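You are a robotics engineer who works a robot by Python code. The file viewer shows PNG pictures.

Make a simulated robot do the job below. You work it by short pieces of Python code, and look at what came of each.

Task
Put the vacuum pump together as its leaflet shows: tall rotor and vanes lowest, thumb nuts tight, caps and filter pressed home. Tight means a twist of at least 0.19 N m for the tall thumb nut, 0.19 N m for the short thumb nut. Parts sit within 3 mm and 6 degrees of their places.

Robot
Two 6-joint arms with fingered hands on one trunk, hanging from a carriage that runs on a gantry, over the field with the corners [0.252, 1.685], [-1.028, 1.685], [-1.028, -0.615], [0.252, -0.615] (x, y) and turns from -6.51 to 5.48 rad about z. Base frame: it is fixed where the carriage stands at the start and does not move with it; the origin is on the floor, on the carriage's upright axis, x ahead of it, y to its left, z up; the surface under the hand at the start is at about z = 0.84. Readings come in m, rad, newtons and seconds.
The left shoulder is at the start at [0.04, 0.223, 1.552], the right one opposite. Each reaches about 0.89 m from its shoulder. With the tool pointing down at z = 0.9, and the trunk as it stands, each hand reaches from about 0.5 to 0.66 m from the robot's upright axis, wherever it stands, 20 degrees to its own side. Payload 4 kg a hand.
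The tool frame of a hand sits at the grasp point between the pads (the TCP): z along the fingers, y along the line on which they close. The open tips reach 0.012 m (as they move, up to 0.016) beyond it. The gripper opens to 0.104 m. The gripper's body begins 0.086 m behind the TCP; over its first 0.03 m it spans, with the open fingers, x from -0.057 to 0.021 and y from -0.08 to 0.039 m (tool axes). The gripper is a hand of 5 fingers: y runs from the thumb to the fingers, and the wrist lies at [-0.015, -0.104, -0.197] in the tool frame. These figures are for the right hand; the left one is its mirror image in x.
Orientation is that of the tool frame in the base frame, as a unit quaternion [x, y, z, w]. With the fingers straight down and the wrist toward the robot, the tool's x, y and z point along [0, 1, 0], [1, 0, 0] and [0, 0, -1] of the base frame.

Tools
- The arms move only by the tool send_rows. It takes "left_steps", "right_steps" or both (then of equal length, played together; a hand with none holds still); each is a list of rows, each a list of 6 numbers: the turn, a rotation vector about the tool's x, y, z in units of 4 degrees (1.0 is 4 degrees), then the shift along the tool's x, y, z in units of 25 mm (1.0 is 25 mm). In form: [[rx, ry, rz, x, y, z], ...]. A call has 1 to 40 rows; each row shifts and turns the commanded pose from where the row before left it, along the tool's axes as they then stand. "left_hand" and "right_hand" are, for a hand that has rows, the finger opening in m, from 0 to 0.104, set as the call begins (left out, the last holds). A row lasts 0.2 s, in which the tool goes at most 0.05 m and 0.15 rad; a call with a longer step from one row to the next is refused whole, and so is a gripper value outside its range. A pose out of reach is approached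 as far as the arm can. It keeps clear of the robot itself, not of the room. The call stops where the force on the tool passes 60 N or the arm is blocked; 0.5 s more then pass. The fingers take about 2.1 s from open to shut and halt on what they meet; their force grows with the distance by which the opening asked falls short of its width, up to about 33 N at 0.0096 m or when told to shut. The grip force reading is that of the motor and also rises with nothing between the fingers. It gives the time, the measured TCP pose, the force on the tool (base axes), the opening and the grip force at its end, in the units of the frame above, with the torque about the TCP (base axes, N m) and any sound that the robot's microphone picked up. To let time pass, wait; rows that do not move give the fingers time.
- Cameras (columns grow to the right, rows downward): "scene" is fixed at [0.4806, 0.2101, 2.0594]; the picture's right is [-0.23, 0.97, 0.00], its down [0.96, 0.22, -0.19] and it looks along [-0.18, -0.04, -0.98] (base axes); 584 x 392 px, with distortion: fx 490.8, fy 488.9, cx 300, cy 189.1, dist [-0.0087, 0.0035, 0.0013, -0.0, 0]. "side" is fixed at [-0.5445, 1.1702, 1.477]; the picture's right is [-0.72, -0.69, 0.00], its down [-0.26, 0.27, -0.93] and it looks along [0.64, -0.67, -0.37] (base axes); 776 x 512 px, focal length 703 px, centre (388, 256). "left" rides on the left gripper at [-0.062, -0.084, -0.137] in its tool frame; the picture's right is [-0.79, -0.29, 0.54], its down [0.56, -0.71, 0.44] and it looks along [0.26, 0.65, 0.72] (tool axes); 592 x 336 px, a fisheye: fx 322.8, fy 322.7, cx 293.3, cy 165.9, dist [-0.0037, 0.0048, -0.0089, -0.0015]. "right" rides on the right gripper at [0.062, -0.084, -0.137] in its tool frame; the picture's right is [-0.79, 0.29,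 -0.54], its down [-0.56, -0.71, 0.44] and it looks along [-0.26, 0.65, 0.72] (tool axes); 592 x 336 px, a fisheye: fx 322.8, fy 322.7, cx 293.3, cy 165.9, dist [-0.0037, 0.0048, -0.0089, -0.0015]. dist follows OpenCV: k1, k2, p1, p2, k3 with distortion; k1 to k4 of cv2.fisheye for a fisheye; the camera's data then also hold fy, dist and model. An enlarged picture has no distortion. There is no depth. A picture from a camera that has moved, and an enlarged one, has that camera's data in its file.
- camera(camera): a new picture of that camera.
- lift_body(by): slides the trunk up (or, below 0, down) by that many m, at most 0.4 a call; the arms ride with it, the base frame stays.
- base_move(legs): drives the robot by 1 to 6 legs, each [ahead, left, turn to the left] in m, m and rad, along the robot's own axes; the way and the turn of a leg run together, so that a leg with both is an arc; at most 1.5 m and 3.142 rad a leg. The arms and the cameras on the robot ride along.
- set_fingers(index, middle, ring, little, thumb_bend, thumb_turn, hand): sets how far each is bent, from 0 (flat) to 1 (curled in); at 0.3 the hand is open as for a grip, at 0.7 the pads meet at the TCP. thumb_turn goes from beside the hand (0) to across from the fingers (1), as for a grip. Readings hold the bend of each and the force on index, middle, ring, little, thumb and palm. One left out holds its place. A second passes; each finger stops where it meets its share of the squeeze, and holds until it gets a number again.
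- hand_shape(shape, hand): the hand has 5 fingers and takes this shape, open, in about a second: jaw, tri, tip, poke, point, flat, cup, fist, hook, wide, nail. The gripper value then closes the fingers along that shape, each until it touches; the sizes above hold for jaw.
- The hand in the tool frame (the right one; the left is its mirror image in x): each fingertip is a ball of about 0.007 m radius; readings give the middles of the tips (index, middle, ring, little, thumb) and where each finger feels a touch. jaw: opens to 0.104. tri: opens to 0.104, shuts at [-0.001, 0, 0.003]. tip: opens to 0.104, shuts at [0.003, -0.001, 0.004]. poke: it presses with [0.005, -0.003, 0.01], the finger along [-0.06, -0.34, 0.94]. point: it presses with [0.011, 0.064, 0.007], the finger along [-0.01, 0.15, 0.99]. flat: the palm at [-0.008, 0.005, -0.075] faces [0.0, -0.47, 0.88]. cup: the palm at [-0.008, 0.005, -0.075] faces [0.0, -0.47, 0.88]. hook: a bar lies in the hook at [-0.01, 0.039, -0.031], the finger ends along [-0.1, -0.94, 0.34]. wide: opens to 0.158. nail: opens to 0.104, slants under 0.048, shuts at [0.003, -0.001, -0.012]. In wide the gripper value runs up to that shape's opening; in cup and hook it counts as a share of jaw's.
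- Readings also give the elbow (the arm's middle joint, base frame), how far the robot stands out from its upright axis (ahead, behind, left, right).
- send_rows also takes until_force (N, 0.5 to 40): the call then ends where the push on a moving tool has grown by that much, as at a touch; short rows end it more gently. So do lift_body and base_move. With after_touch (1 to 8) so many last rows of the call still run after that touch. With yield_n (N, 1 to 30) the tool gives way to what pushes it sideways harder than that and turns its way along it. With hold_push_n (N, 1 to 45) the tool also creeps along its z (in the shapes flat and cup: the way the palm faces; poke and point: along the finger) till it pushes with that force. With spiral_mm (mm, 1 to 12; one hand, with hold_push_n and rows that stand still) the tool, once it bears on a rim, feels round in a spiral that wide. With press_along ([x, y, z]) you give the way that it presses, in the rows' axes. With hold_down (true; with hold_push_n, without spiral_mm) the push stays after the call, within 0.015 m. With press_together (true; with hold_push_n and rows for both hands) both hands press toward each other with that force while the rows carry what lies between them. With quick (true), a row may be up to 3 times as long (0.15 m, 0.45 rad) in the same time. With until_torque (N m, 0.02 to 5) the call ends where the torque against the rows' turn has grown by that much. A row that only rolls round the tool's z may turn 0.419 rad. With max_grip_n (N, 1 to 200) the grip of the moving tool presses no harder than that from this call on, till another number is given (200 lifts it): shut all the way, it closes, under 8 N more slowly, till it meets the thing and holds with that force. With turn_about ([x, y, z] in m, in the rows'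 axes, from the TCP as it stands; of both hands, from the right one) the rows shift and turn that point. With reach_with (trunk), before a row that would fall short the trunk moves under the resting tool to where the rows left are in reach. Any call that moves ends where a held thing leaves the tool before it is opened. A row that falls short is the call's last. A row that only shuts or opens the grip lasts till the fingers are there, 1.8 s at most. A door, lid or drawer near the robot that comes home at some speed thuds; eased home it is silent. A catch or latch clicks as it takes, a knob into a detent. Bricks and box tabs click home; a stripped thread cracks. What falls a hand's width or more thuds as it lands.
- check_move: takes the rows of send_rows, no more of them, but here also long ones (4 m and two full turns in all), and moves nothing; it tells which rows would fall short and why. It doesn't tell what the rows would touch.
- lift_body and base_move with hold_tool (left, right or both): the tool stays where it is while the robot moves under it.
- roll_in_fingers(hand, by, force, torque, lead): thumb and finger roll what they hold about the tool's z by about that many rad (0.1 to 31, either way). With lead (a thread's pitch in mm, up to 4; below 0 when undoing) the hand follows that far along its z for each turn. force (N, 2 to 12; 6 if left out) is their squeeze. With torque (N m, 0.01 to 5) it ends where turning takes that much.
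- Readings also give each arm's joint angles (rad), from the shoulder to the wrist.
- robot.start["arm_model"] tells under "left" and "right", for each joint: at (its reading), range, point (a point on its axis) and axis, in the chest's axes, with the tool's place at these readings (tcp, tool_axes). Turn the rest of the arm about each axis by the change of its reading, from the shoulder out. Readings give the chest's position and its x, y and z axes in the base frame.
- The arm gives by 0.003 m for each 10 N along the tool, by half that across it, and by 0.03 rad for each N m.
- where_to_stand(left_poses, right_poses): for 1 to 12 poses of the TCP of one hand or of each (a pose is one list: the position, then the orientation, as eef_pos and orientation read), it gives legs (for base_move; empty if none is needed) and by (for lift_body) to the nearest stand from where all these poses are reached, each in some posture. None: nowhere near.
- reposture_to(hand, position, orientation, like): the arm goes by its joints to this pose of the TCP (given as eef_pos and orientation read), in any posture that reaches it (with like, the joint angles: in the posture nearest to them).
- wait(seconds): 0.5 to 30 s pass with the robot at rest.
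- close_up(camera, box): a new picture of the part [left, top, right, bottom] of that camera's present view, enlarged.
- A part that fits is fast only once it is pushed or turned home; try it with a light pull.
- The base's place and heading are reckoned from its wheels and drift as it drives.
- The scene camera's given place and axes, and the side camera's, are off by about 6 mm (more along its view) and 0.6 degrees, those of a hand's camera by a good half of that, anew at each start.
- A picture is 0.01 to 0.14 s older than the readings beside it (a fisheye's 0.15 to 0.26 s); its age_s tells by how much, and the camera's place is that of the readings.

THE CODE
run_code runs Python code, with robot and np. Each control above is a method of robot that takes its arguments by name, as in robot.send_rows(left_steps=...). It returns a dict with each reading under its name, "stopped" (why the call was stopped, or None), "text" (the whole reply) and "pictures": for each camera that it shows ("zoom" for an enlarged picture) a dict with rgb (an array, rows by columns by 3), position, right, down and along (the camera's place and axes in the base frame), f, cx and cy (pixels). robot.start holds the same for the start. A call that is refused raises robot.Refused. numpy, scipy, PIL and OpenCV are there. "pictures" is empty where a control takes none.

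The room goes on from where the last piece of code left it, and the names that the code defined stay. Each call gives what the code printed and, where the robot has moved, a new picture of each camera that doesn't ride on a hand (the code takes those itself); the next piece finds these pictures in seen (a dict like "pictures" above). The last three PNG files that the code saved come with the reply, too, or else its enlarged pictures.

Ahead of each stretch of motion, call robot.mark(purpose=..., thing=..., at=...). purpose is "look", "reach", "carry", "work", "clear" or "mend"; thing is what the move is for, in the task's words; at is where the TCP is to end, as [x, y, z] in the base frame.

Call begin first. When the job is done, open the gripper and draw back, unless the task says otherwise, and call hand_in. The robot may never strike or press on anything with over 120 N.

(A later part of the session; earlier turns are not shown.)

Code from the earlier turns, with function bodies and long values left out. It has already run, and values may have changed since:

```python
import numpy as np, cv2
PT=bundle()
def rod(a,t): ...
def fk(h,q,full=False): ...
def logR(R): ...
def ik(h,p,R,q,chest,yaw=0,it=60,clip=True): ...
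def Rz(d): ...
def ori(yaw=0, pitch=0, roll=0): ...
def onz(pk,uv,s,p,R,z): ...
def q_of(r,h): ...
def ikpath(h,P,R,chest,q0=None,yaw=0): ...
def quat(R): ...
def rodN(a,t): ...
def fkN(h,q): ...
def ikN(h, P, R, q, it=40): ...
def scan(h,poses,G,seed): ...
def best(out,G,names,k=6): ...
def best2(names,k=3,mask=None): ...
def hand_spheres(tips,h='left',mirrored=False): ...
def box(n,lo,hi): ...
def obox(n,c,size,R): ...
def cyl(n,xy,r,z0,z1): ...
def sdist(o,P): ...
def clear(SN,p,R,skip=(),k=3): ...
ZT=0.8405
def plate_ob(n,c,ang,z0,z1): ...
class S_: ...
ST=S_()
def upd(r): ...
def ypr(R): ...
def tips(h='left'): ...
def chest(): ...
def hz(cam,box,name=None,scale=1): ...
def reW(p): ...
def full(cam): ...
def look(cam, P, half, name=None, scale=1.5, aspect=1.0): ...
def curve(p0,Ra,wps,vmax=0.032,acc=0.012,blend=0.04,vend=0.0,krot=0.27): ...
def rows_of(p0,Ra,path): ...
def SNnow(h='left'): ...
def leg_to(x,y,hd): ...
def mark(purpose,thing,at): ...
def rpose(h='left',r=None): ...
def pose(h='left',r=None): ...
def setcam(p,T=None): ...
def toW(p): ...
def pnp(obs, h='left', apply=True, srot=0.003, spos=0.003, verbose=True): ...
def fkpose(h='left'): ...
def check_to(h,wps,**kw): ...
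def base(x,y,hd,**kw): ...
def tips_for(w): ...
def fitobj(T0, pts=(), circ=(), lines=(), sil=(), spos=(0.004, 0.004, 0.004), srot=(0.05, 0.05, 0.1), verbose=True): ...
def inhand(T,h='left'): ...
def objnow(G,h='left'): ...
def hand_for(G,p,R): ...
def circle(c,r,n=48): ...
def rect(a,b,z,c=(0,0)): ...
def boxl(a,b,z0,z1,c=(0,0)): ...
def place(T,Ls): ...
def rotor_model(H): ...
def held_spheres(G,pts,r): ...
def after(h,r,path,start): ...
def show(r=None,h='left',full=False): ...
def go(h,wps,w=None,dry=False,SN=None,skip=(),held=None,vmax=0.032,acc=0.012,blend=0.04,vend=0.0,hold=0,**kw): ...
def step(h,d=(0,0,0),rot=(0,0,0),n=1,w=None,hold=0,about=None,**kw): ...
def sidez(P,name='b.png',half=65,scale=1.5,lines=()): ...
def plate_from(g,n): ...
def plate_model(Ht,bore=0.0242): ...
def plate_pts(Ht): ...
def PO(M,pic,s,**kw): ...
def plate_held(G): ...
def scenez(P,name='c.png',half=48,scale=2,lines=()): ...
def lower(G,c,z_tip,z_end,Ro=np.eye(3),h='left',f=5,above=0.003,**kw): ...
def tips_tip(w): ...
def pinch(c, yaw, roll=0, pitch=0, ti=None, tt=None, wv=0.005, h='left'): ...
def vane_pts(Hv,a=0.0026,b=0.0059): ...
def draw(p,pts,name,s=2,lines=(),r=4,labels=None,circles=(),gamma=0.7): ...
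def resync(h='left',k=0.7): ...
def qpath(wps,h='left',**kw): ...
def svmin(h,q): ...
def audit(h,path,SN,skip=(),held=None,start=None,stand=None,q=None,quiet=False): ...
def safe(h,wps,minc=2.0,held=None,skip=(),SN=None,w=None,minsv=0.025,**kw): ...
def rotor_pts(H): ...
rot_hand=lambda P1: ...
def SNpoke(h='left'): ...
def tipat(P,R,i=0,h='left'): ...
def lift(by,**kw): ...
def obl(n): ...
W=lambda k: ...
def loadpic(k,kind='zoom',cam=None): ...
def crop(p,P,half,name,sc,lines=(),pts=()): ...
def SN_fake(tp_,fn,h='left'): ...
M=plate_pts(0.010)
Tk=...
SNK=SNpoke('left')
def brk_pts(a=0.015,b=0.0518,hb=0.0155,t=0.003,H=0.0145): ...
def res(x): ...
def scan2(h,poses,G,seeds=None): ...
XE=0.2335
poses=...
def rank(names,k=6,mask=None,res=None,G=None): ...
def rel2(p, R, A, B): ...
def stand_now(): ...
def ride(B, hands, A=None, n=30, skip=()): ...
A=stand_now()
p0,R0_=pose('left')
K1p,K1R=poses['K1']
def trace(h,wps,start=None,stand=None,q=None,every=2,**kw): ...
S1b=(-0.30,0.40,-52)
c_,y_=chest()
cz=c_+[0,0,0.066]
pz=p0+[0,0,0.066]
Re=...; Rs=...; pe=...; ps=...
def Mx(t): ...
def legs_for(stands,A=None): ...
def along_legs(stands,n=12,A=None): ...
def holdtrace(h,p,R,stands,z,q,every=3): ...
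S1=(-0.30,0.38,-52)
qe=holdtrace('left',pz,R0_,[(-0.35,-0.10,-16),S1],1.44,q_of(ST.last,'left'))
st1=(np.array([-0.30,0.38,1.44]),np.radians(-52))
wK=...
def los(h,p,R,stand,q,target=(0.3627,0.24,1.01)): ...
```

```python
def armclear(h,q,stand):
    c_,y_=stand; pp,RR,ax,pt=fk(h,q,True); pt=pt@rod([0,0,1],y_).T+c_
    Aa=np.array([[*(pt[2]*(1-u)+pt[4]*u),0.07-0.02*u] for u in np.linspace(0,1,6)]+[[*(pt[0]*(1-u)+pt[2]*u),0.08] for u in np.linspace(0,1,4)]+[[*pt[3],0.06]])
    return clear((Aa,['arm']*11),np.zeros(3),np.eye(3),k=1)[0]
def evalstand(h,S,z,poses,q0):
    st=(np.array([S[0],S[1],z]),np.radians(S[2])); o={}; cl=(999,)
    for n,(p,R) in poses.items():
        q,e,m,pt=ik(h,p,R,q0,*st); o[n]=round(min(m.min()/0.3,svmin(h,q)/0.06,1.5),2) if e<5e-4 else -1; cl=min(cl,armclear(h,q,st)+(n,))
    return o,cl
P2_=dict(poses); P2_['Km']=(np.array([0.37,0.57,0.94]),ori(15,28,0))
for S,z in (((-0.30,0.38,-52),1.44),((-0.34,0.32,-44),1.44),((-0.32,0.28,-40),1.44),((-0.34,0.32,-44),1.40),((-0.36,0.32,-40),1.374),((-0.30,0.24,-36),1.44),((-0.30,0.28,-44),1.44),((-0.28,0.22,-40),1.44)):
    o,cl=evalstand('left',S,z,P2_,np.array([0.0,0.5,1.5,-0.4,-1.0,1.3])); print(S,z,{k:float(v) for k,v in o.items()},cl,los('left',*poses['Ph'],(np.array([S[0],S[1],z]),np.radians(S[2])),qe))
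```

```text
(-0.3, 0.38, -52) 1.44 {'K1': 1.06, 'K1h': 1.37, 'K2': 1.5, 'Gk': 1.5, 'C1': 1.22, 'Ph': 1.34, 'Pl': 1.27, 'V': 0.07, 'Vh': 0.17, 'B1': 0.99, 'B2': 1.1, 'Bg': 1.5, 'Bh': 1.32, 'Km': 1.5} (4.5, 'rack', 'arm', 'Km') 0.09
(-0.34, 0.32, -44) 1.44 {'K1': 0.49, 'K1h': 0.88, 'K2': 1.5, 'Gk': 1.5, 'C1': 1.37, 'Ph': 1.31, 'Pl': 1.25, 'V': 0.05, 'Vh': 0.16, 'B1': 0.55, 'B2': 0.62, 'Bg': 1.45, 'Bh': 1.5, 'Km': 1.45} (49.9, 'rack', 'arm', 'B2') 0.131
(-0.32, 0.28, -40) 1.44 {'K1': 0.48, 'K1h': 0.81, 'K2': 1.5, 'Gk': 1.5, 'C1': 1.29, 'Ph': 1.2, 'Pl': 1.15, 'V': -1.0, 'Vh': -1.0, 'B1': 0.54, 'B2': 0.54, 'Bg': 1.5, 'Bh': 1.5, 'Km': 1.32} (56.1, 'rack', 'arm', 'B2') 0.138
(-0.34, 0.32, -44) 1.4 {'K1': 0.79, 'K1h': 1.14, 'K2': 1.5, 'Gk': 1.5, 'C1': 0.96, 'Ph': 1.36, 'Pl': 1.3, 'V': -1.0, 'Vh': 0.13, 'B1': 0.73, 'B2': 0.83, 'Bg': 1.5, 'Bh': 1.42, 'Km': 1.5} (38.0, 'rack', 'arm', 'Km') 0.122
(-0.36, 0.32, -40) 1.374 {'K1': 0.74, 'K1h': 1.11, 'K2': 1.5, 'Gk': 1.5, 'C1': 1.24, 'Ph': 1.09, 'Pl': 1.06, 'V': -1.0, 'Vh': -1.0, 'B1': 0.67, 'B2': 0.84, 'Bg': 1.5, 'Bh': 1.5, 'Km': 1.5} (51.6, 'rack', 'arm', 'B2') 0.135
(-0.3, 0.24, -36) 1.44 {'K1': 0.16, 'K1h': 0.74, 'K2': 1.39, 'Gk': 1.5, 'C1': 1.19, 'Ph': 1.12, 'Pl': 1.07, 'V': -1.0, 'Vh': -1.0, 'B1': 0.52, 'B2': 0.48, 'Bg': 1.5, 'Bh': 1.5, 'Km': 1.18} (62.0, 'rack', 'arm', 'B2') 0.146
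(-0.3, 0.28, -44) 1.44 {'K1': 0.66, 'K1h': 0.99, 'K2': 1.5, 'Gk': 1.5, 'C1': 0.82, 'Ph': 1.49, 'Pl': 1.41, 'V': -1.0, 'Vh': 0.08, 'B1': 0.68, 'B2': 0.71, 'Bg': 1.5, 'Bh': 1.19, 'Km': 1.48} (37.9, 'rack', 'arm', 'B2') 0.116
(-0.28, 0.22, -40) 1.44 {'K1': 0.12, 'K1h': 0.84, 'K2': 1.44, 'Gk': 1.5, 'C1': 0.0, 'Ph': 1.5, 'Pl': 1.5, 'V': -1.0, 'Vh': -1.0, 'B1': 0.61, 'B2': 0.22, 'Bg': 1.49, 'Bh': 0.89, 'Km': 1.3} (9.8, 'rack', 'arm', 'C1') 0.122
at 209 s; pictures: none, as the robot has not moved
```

```python
S1=(-0.34,0.33,-44); route=[(-0.35,-0.10,-16),S1]
pz=p0+[0,0,0.045]
qe=holdtrace('left',pz,R0_,route,chest()[0][2]+0.045,q_of(ST.last,'left'),every=0)
mark('clear','short vane',pz)
lift(0.045)
print(pose('left')[0],rpose('left')[0],chest())
P2=hz('left',[260,190,400,330]); draw(P2,[],'a.png',1.5)
mark('reach','black cover plate',pz)
r=upd(robot.base_move(legs=legs_for(route),hold_tool='left')); show(r,'left',True)
ST.cur['left']=rpose('left'); ST.cur['right']=rpose('right'); print(stand_now(),chest()[0][2])
P3=hz('left',[260,190,400,330]); draw(P3,[PT['tallR'],PT['oFR2'],PT['oFL2'],PT['s2Rfi']],'c.png',1.5)
```

```text
min sv 0.04055593585438368
t 209.7 stop  | p [0.3624 0.2583 1.044 ] ypr [20.23 14.89 -5.08] F [-0.4, -0.7, -0.2] M [0.02, -0.01, -0.01] w 0.0 ff [0.1, 0.1, 0.1, 0.1, 0.0, 0.0]
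  chest (array([-0.241 , -0.4325,  1.4201]), np.float64(-0.21014346690880042)) reading-cur [ 0.   1.2 -1.3]
[0.3624 0.2571 1.0453] [0.3624 0.2583 1.044 ] (array([-0.241 , -0.4325,  1.4201]), np.float64(-0.21014346690880042))
t 225.8 stop  | p [0.3614 0.2585 1.0461] ypr [19.94 15.11 -4.75] F [-0.6, 0.4, 0.1] M [-0.01, 0.05, -0.01] w 0.0 ff [0.1, 0.1, 0.0, 0.0, 0.0, 0.1]
  tips [[-0.0055, -0.0009, 0.0035], [0.0097, -0.0033, -0.0476], [0.0269, -0.0076, -0.0548], [0.0431, -0.0094, -0.0619], [-0.006, -0.0027, -0.0405]] bend [0.71, 0.93, 0.95, 0.96, 1.0, 1.0] q [0.29, 0.136, 0.0, 1.587, -0.628, -1.365, 1.091] chest [-0.3412, 0.3239, 1.4187]
(np.float64(-0.3412), np.float64(0.3239), np.float64(-43.84127589217483)) 1.4194
at 226 s; pictures: scene, side, a.png, c.png
```

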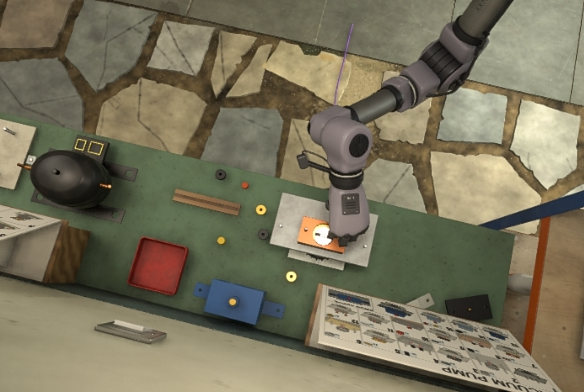

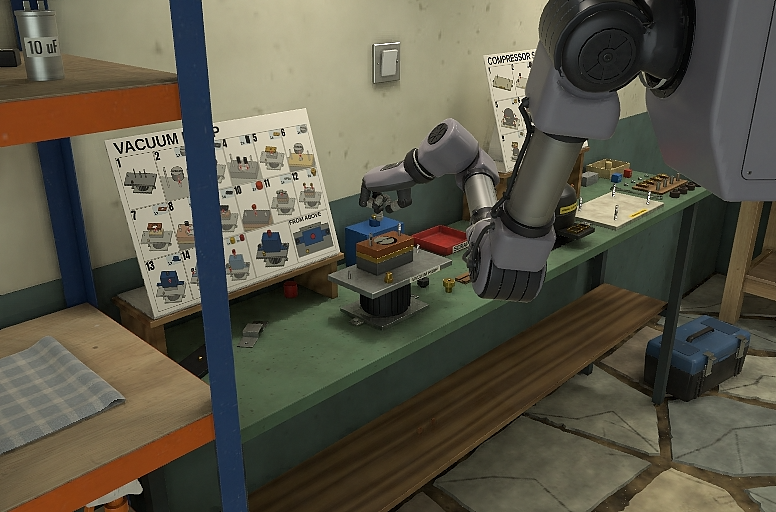

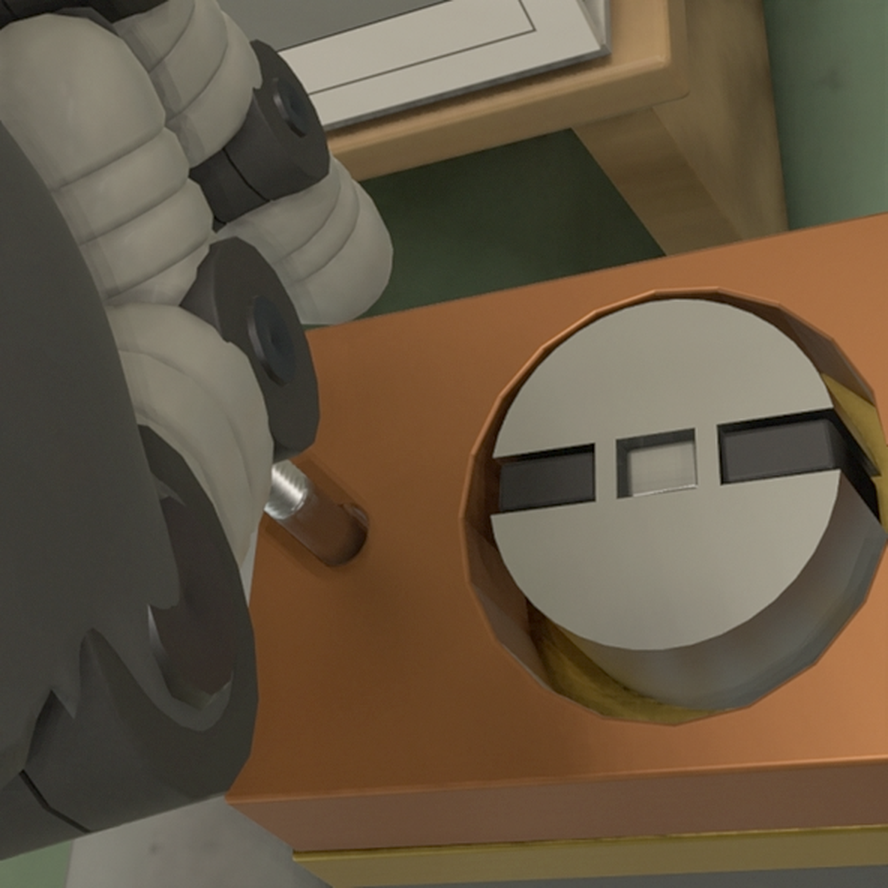

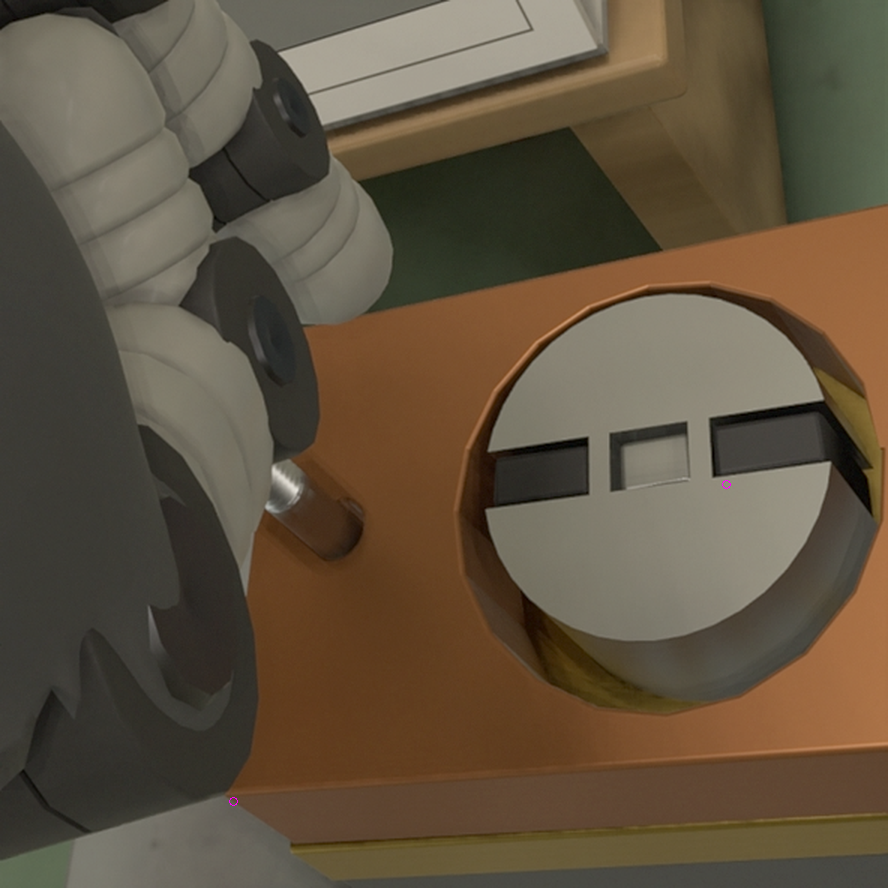

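```python
T=pnp([(P3,1.5,dict(s2Rfi=(712,476),s2Rbi=(710,418),s2Rbo=(823,401),s2Rfo=(831,461),s2Lbi=(589,437),s2Lfi=(590,495),oFL2=(228,795)))],spos=0.002,srot=0.002)
TK=np.array([-0.0057,0.0,0.0043]); SNK=SNpoke('left')
nip=Tk[0][:2]; endk=np.array([0.256,0.52]); dk=(endk-nip)/np.linalg.norm(endk-nip)
RP=ori(20,34,0); cK=np.r_[nip-0.0118*dk,ZT+0.010+0.0066]; K1p=cK-RP@TK
p0,R0_=pose('left')
wK=[(np.array([0.352,0.38,1.05]),ori(18,18,0)),(K1p+[-0.075,-0.045,0.07],ori(19,28,0)),(K1p+[-0.03,-0.008,0.013],RP),(K1p+[0,0,0.010],RP)]
mark('reach','black cover plate',K1p)
r=safe('left',wK,SN=SNK,blend=[0.06,0.06,0.02],hold=2,minc=5)
P1=hz('left',[225,130,431,336]); p,R=pose('left'); cf=p+R@TK
L=place(Tk,plate_model(0.010,0))
draw(P1,[cf],'a.png',1.5,lines=L)
s=sidez([0.44,0.62,0.86],None,half=50); draw(s,[cf],'b.png',1.5,lines=L)
c=scenez([0.44,0.62,0.86],None,half=48); draw(c,[cf],'c.png',2,lines=L)
```

```text
pnp shift mm [-1.09 -1.44  0.38] deg [ 0.02  0.02 -0.04] vs reading [-1.1 -1.4  0.4] [ 0.02  0.02 -0.04] [('s2Rfi', 0.28), ('s2Rbi', 0.04), ('s2Rbo', 0.1), ('s2Rfo', 0.08), ('s2Lbi', 0.07), ('s2Lfi', 0.01), ('oFL2', 0.31)]
rows 18 ik err 0.0000 margin 0.31 dq 0.21 sv 0.041@17 clear [(7.9, 'shelf', 'm1', 17), (9.6, 'black', 'iT', 17), (18.1, 'leaflet', 'm0', 17), (18.7, 'studL', 'iT', 1)] arm (47.3, 'rack', 'arm')
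t 229.8 stop  | p [0.448  0.6362 0.8699] ypr [19.81 33.65  0.05] F [-0.6, -0.1, 0.2] M [0.0, 0.02, 0.02] w 0.0 ff [0.0, 0.0, 0.0, 0.0, 0.1, 0.0]
  extra {'left_mean force': [-0.13, -0.07, -0.17]}
  cur [0.4469 0.6357 0.8707] reading-cur mm [ 1.1  0.5 -0.8] deg [-0.08  0.34 -0.16]
at 230 s; pictures: scene, side, a.png, b.png, c.png
```

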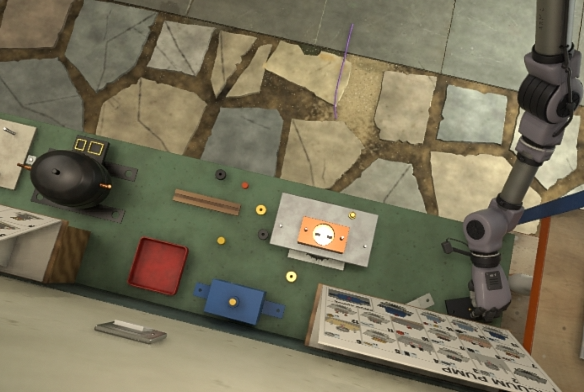

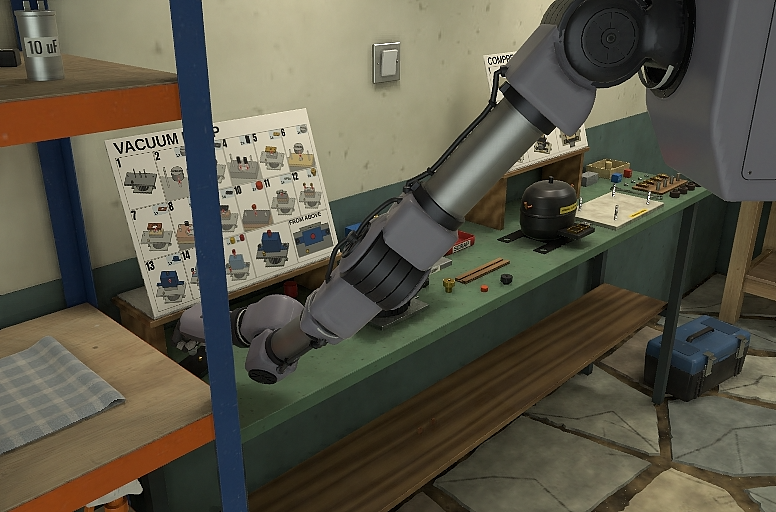

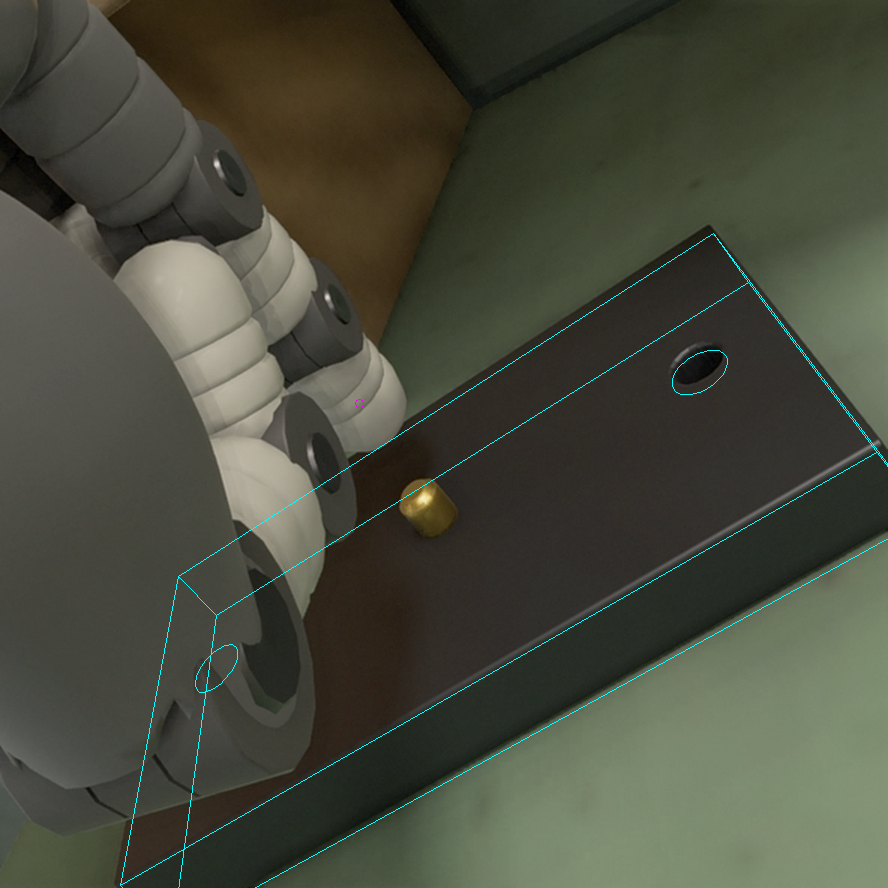

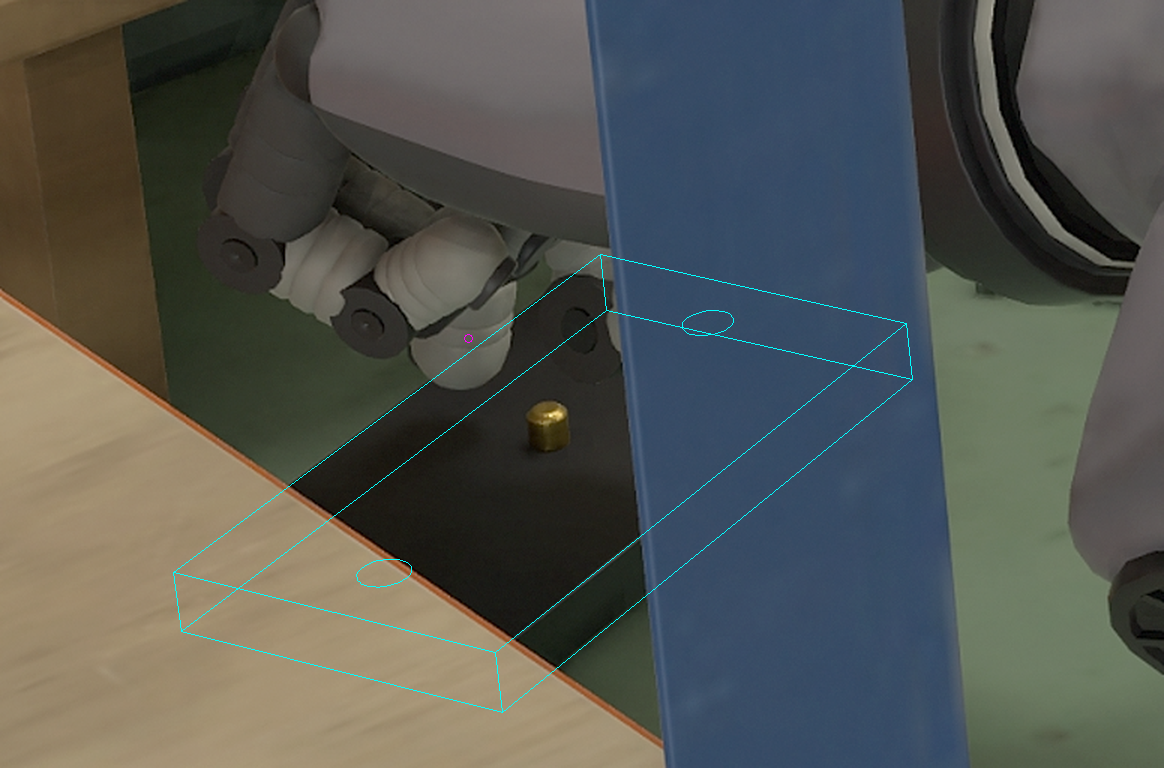

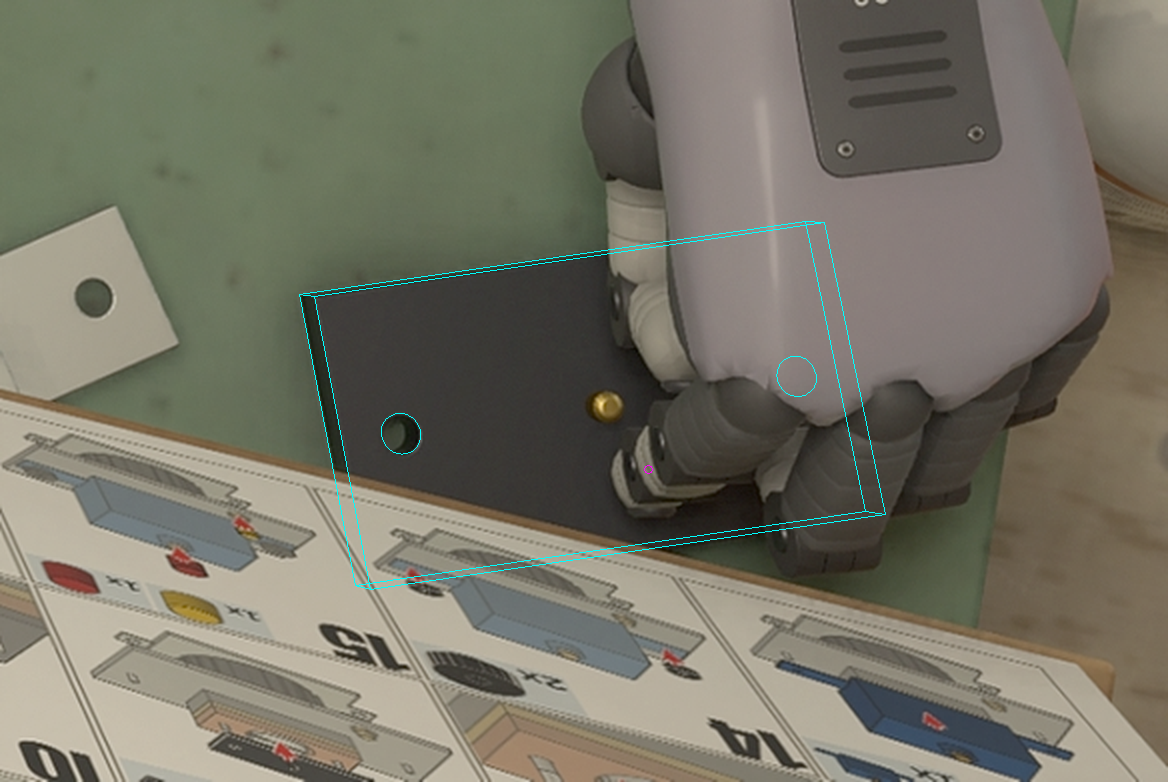

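```python
Wk=lambda k: tuple(Tk[0]+Tk[1]@np.array(M[k]))
T=pnp([(P1,1.5,{Wk('BR'):(709,225),Wk('FR'):(879,440),Wk('hR'):(697,362)})],spos=np.array([0.0015,0.0015,0.001]),srot=0.002,verbose=False); print(T[0]-K1p)
mark('reach','black cover plate',K1p)
st=pose('left'); path=[(K1p+[0,0,0.005],RP),(K1p+[0,0,0.002],RP)]+[(K1p+[0,0,0.002-0.0012*k],RP) for k in range(1,5)]
r=upd(robot.send_rows(left_steps=rows_of(*st,path),until_force=3)); after('left',r,path,st)
p,R=pose('left'); d3=np.r_[dk,0]
Ldrag=np.linalg.norm(endk-nip)+0.002
go('left',[(p+d3*Ldrag,R)],dry='check',SN=SNK,skip=['black'])
mark('work','black cover plate',p+d3*0.075)
r=go('left',[(p+d3*0.075,R)],vmax=0.012,acc=0.003,hold_push_n=5,press_along=[float(x) for x in R.T@np.array([0,0,-1.])],hold=2)
P1=hz('left',[225,130,431,336]); draw(P1,[],'a.png',1.5)
c=scenez([0.39,0.58,0.86],None,half=48); draw(c,[],'c.png',2)
```

```text
[-0.0005  0.0003  0.0089]
t 231.6 stop stopped in row 6 (left hand): the force on the tool changed by as much as was asked; the commanded pose now lies on the row's line, as far along as th | p [0.4505 0.6361 0.858 ] ypr [19.81 33.65  0.05] F [-0.5, -1.0, 1.1] M [-0.02, -0.01, 0.02] w 0.0 ff [1.8, 0.1, 0.0, 0.1, 0.0, 0.0]
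  extra {'left_touch': [[-0.0052, -0.0042, 0.0083], None, None, None, None]}
  cur [0.4469 0.6357 0.858 ] reading-cur mm [3.6 0.4 0. ] deg [-0.08  0.34 -0.16]
rows 10 ik err 0.0000 margin 0.42 dq 0.14 sv 0.039@0 clear [(6.9, 'table', 'iT', 0), (15.6, 'shelf', 'm0', 0), (23.3, 'legL', 'm1', 0), (25.8, 'leaflet', 'm0', 0)] arm (53.2, 'rack', 'arm')
every row is in reach
t 234.7 stop  | p [0.3853 0.5993 0.8603] ypr [19.97 34.04 -0.15] F [1.4, 0.4, 5.1] M [0.0, -0.01, 0.0] w 0.0 ff [6.2, 0.0, 0.1, 0.1, 0.1, 0.0]
  extra {'left_mean force': [2.96, 1.04, 5.43], 'left_touch': [[-0.0054, -0.005, 0.0041], None, None, None, None]}
  cur [0.3818 0.5986 0.858 ] reading-cur mm [3.5 0.7 2.3] deg [-0.11 -0.08 -0.11]
at 235 s; pictures: scene, side, a.png, c.png
```

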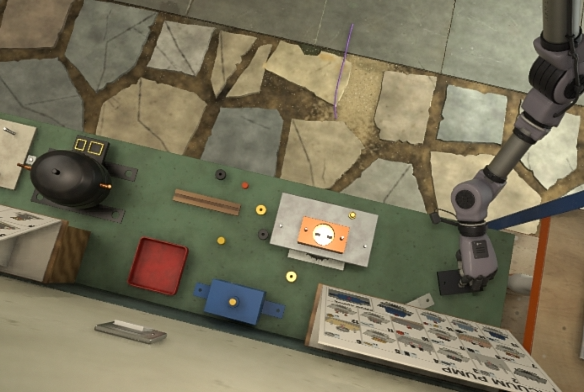

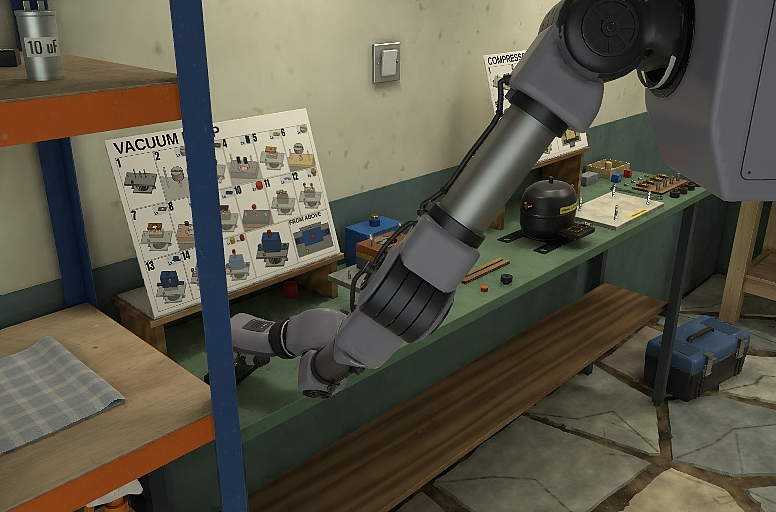

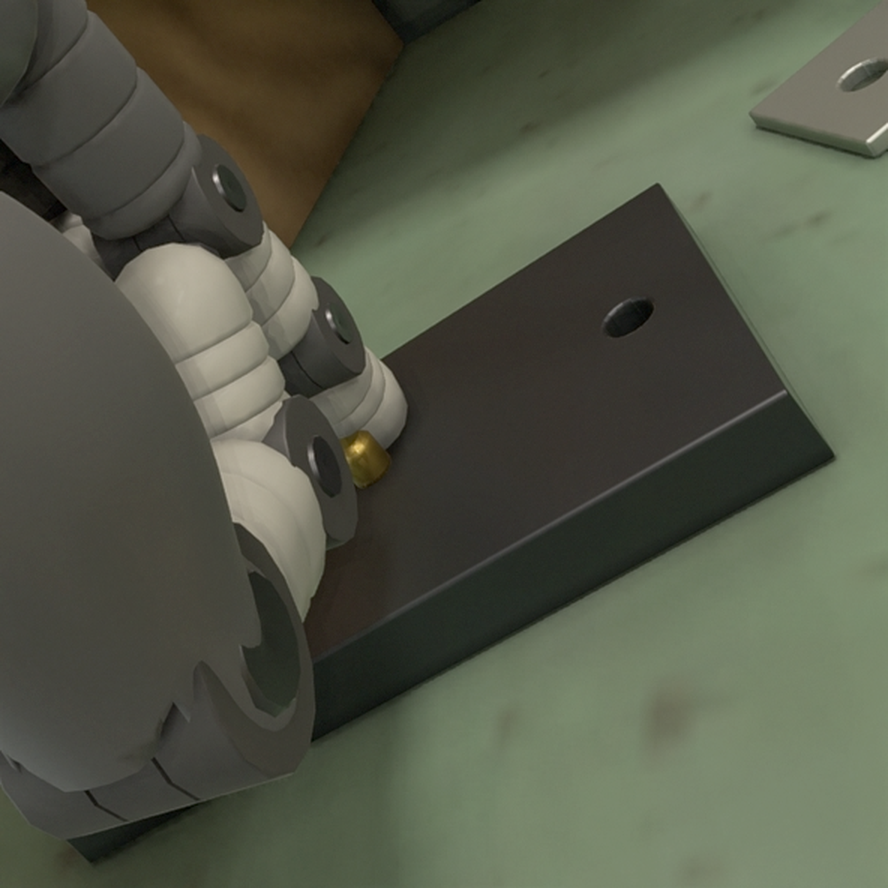

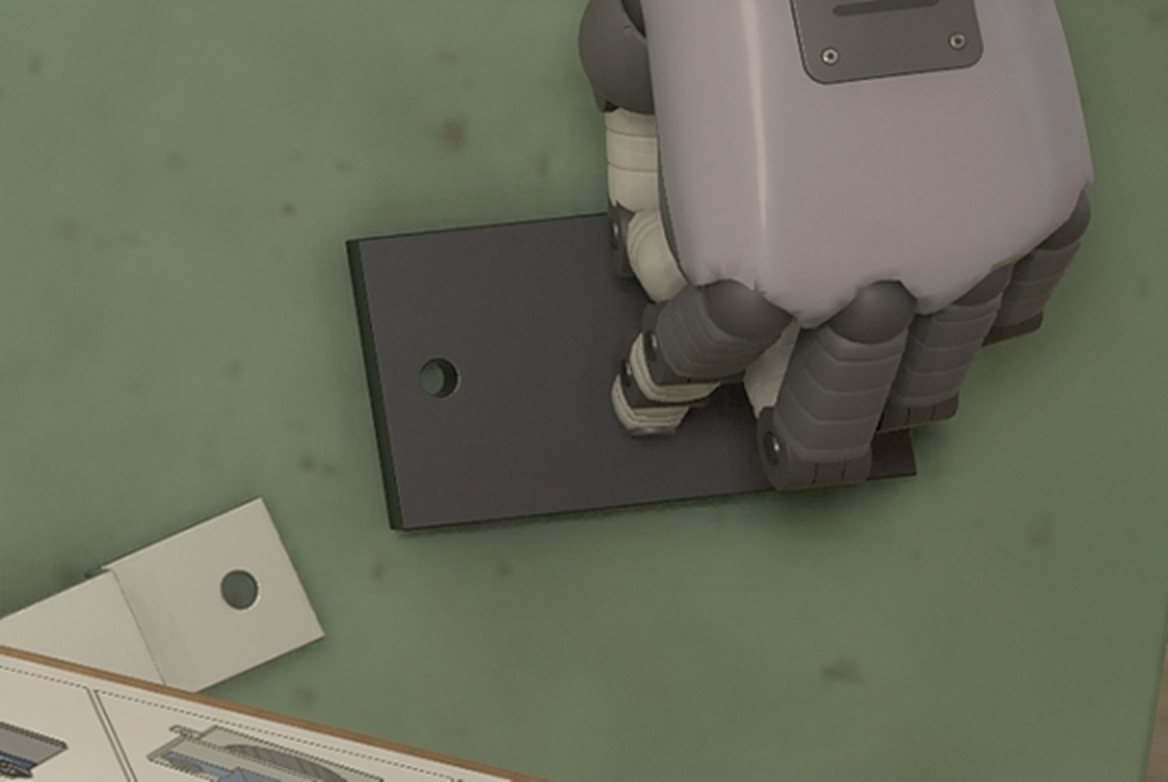

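```python
Tk=fitobj((np.array([0.378,0.59,ZT]),Rz(19)),pts=PO(M,c,2,FR=(358,240),BR=(402,528),BL=(916,474),hR=(440,378),FRb=(346,240)),spos=(0.01,0.01,0.0002),srot=(0.002,0.002,0.1))
yw=np.degrees(logR(Tk[1]))[2]
xe=XE-0.005+0.0285*np.cos(np.radians(yw)); Lr=(Tk[0][0]-xe)/-dk[0]; print(xe,Lr,Tk[0][:2]+dk*Lr)
ST.cur['left']=(pose('left')[0]+[0,0,0.0015],pose('left')[1])
p,R=pose('left')
mark('work','black cover plate',p+d3*Lr)
r=go('left',[(p+d3*Lr,R)],vmax=0.016,acc=0.004,hold_push_n=4,press_along=[float(x) for x in R.T@np.array([0,0,-1.])],hold=2)
P1=hz('left',[225,130,431,336]); draw(P1,[],'a.png',1.5)
c=scenez([0.256,0.52,0.86],None,half=48); draw(c,[],'c.png',2)
```

```text
fit p [0.3804 0.5928 0.8405] rot deg [ 0.01  0.02 19.49] sd [0.11 0.12 0.2 ] [0.11 0.11 0.11] res [0.2 0.2 0.1 0.2 0.2]
0.2553666208955825 0.14389088792704863 [0.2554 0.5216]
t 238.2 stop  | p [0.2603 0.5273 0.8584] ypr [20.01 34.1  -0.26] F [2.4, 1.5, 4.6] M [0.0, -0.07, 0.03] w 0.0 ff [6.5, 0.1, 0.1, 0.0, 0.0, 0.0]
  extra {'left_mean force': [2.75, 1.25, 4.27], 'left_touch': [[-0.0061, -0.0024, 0.0068], None, None, None, None]}
  cur [0.2567 0.5273 0.8595] reading-cur mm [ 3.6 -0.  -1.1] deg [-0.17 -0.17 -0.14]
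at 238 s; pictures: scene, side, a.png, c.png
```

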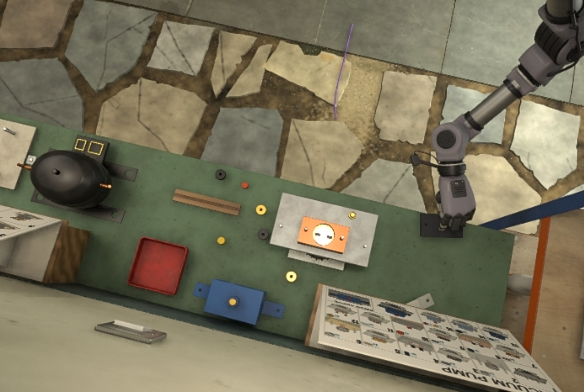

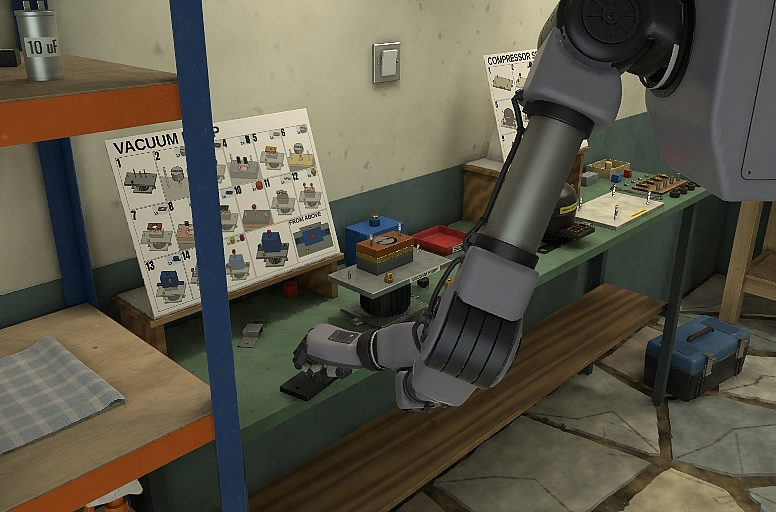

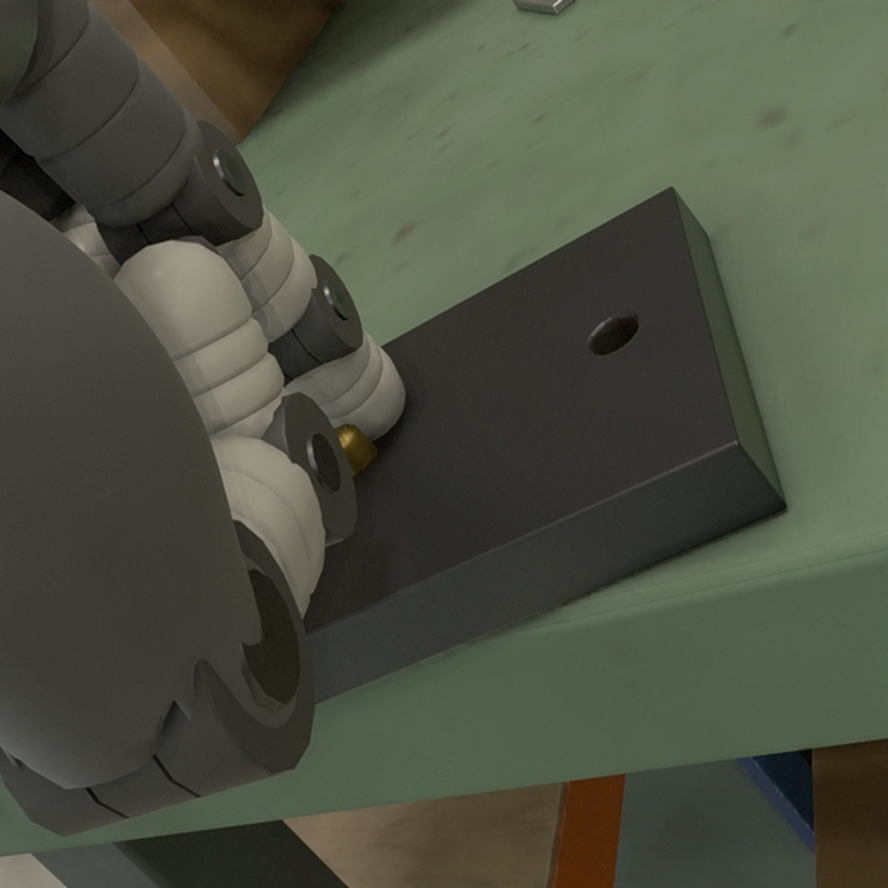

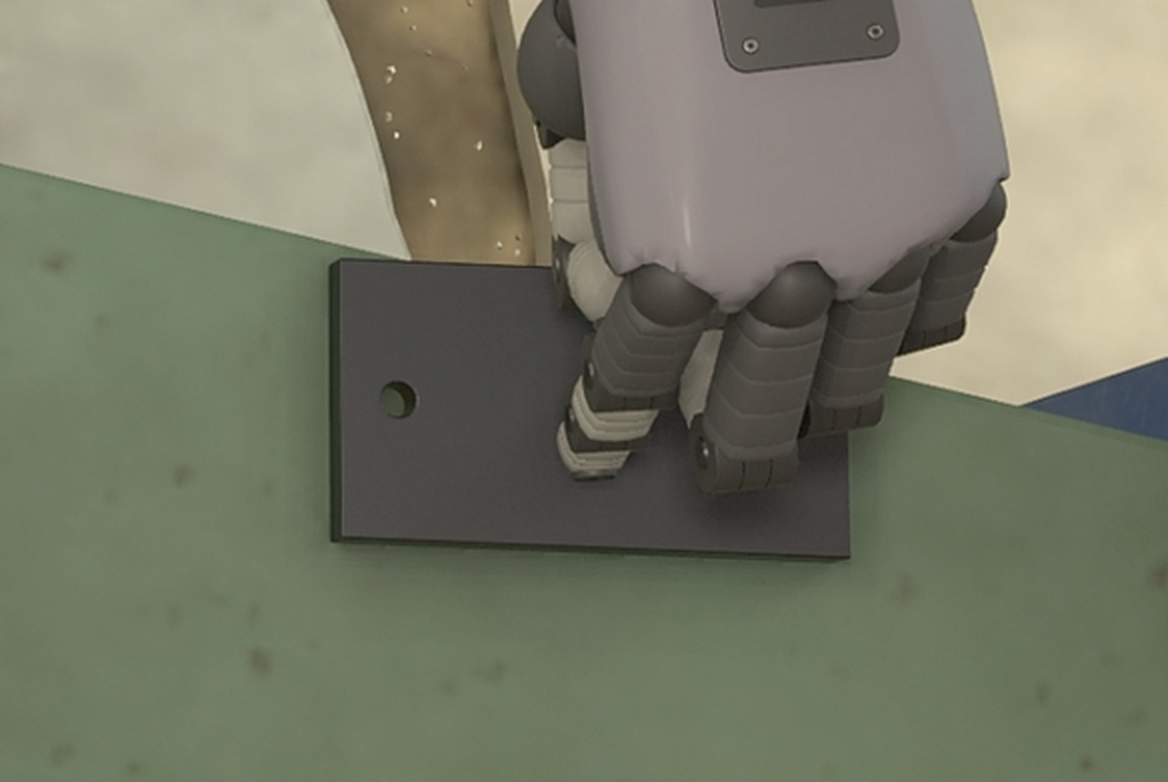

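```python
Tk=fitobj((np.array([0.255,0.52,ZT]),Rz(12)),pts=PO(M,c,2,FR=(341,259),BR=(343,536),BL=(850,555),hR=(398,399),BRb=(331,541)),spos=(0.01,0.01,0.0002),srot=(0.002,0.002,0.1))
T=pnp([(P1,1.5,{Wk('BR'):(673,187),Wk('FR'):(737,442),Wk('hR'):(612,335),Wk('FRb'):(787,510)})],spos=np.array([0.003,0.003,0.0007]),srot=0.002,verbose=False); print(T[0]-rpose('left')[0])
ywk=np.degrees(logR(Tk[1]))[2]
obox('black',Tk[0]+[0,0,0.005],[0.057,0.1036,0.010],Tk[1])
Rg=ori(ywk,3.5,0); fc=np.array([0.0,0.0355,0.0042])
pg=Tk[0]+Tk[1]@np.array([0.0355,0,0.0078])-Rg@fc; print(pg, pg+Rg@np.array([0,-0.0365,0.0025]))
p0,R0_=pose('left')
mark('reach','black cover plate',pg)
r=safe('left',[(p0+[0.002,0.001,0.012],R0_),(pg+[0,0,0.032],Rg)],SN=SNK,skip=['black'],blend=0.01,minc=3)
r=upd(robot.hand_shape(shape='tri',hand='left')); show(r,'left',True)
r=go('left',[(pg+[0,0,0.014],Rg)],w=0.072,vmax=0.008,hold=2); show(r,'left',True)
P1=hz('left',[200,90,450,336]); p,R=pose('left'); tp=tips('left')@R.T+p
L=place(Tk,plate_model(0.010,0))
draw(P1,[tp[0],tp[1],tp[4]],'a.png',1.5,lines=L)
s=sidez(Tk[0]+[0,0,0.015],None,half=50); draw(s,[tp[0],tp[1],tp[4]],'b.png',1.5,lines=L)
```

```text
fit p [0.2561 0.524  0.8405] rot deg [-0.03  0.   11.53] sd [0.11 0.12 0.2 ] [0.11 0.11 0.12] res [0.2 0.1 0.2 0.2 0.1]
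[-0.0021  0.0001  0.0009]
[0.2559 0.5239 0.8503] [0.2203 0.5167 0.8456]
rows 8 ik err 0.0000 margin 0.56 dq 0.20 sv 0.096@0 clear [(10.2, 'table', 'iT', 0), (141.1, 'plate', 'cam', 2), (143.9, 'brk', 'm1', 7), (144.6, 'rack', 'l0', 7)] arm (86.2, 'rack', 'arm')
t 240.2 stop  | p [0.2552 0.5237 0.8796] ypr [11.54  3.65 -0.12] F [0.3, 0.1, 0.2] M [0.04, 0.03, -0.04] w 0.0 ff [0.0, 0.0, 0.1, 0.0, 0.1, 0.0]
  cur [0.2559 0.5239 0.8823] reading-cur mm [-0.7 -0.2 -2.7] deg [-0.09 -0.18  0.  ]
t 241.1 stop  | p [0.2551 0.524  0.8794] ypr [11.54  3.65 -0.12] F [0.3, 0.5, -1.0] M [0.04, -0.01, 0.02] w 0.0949 ff [0.0, 0.0, 0.0, 0.0, 0.1, 0.1]
  tips [[-0.0114, 0.0561, 0.0044], [0.0101, 0.055, 0.0043], [0.0269, -0.0076, -0.0548], [0.0431, -0.0094, -0.0619], [0.0004, -0.0564, 0.0015]] bend [0.31, 0.33, 0.95, 0.96, 0.36, 0.98] q [-0.586, 0.707, 0.0, 1.747, -0.161, -0.929, 1.532] chest [-0.3431, 0.3236, 1.4189]
t 242.6 stop  | p [0.2558 0.5247 0.8623] ypr [11.54  3.65 -0.12] F [0.7, 0.0, 0.2] M [-0.01, 0.0, 0.0] w 0.0732 ff [0.0, 0.0, 0.0, 0.0, 0.1, 0.0]
  extra {'left_mean force': [-0.15, -0.03, 0.01]}
  cur [0.2559 0.5239 0.8643] reading-cur mm [-0.1  0.8 -2. ] deg [-0.09 -0.18  0.  ]
t 242.6 stop  | p [0.2558 0.5247 0.8623] ypr [11.54  3.65 -0.12] F [0.7, 0.0, 0.2] M [-0.01, 0.0, 0.0] w 0.0732 ff [0.0, 0.0, 0.0, 0.0, 0.1, 0.0]
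  tips [[-0.0094, 0.0422, 0.004], [0.0097, 0.0425, 0.0036], [0.0269, -0.0076, -0.0548], [0.0415, -0.0093, -0.0614], [-0.0006, -0.0443, 0.003]] bend [0.43, 0.42, 0.95, 0.96, 0.41, 0.99] q [-0.546, 0.653, 0.0, 1.679, -0.192, -0.887, 1.499] chest [-0.3431, 0.3236, 1.4189]
  extra {'left_mean force': [-0.15, -0.03, 0.01]}
at 243 s; pictures: scene, side, a.png, b.png
```

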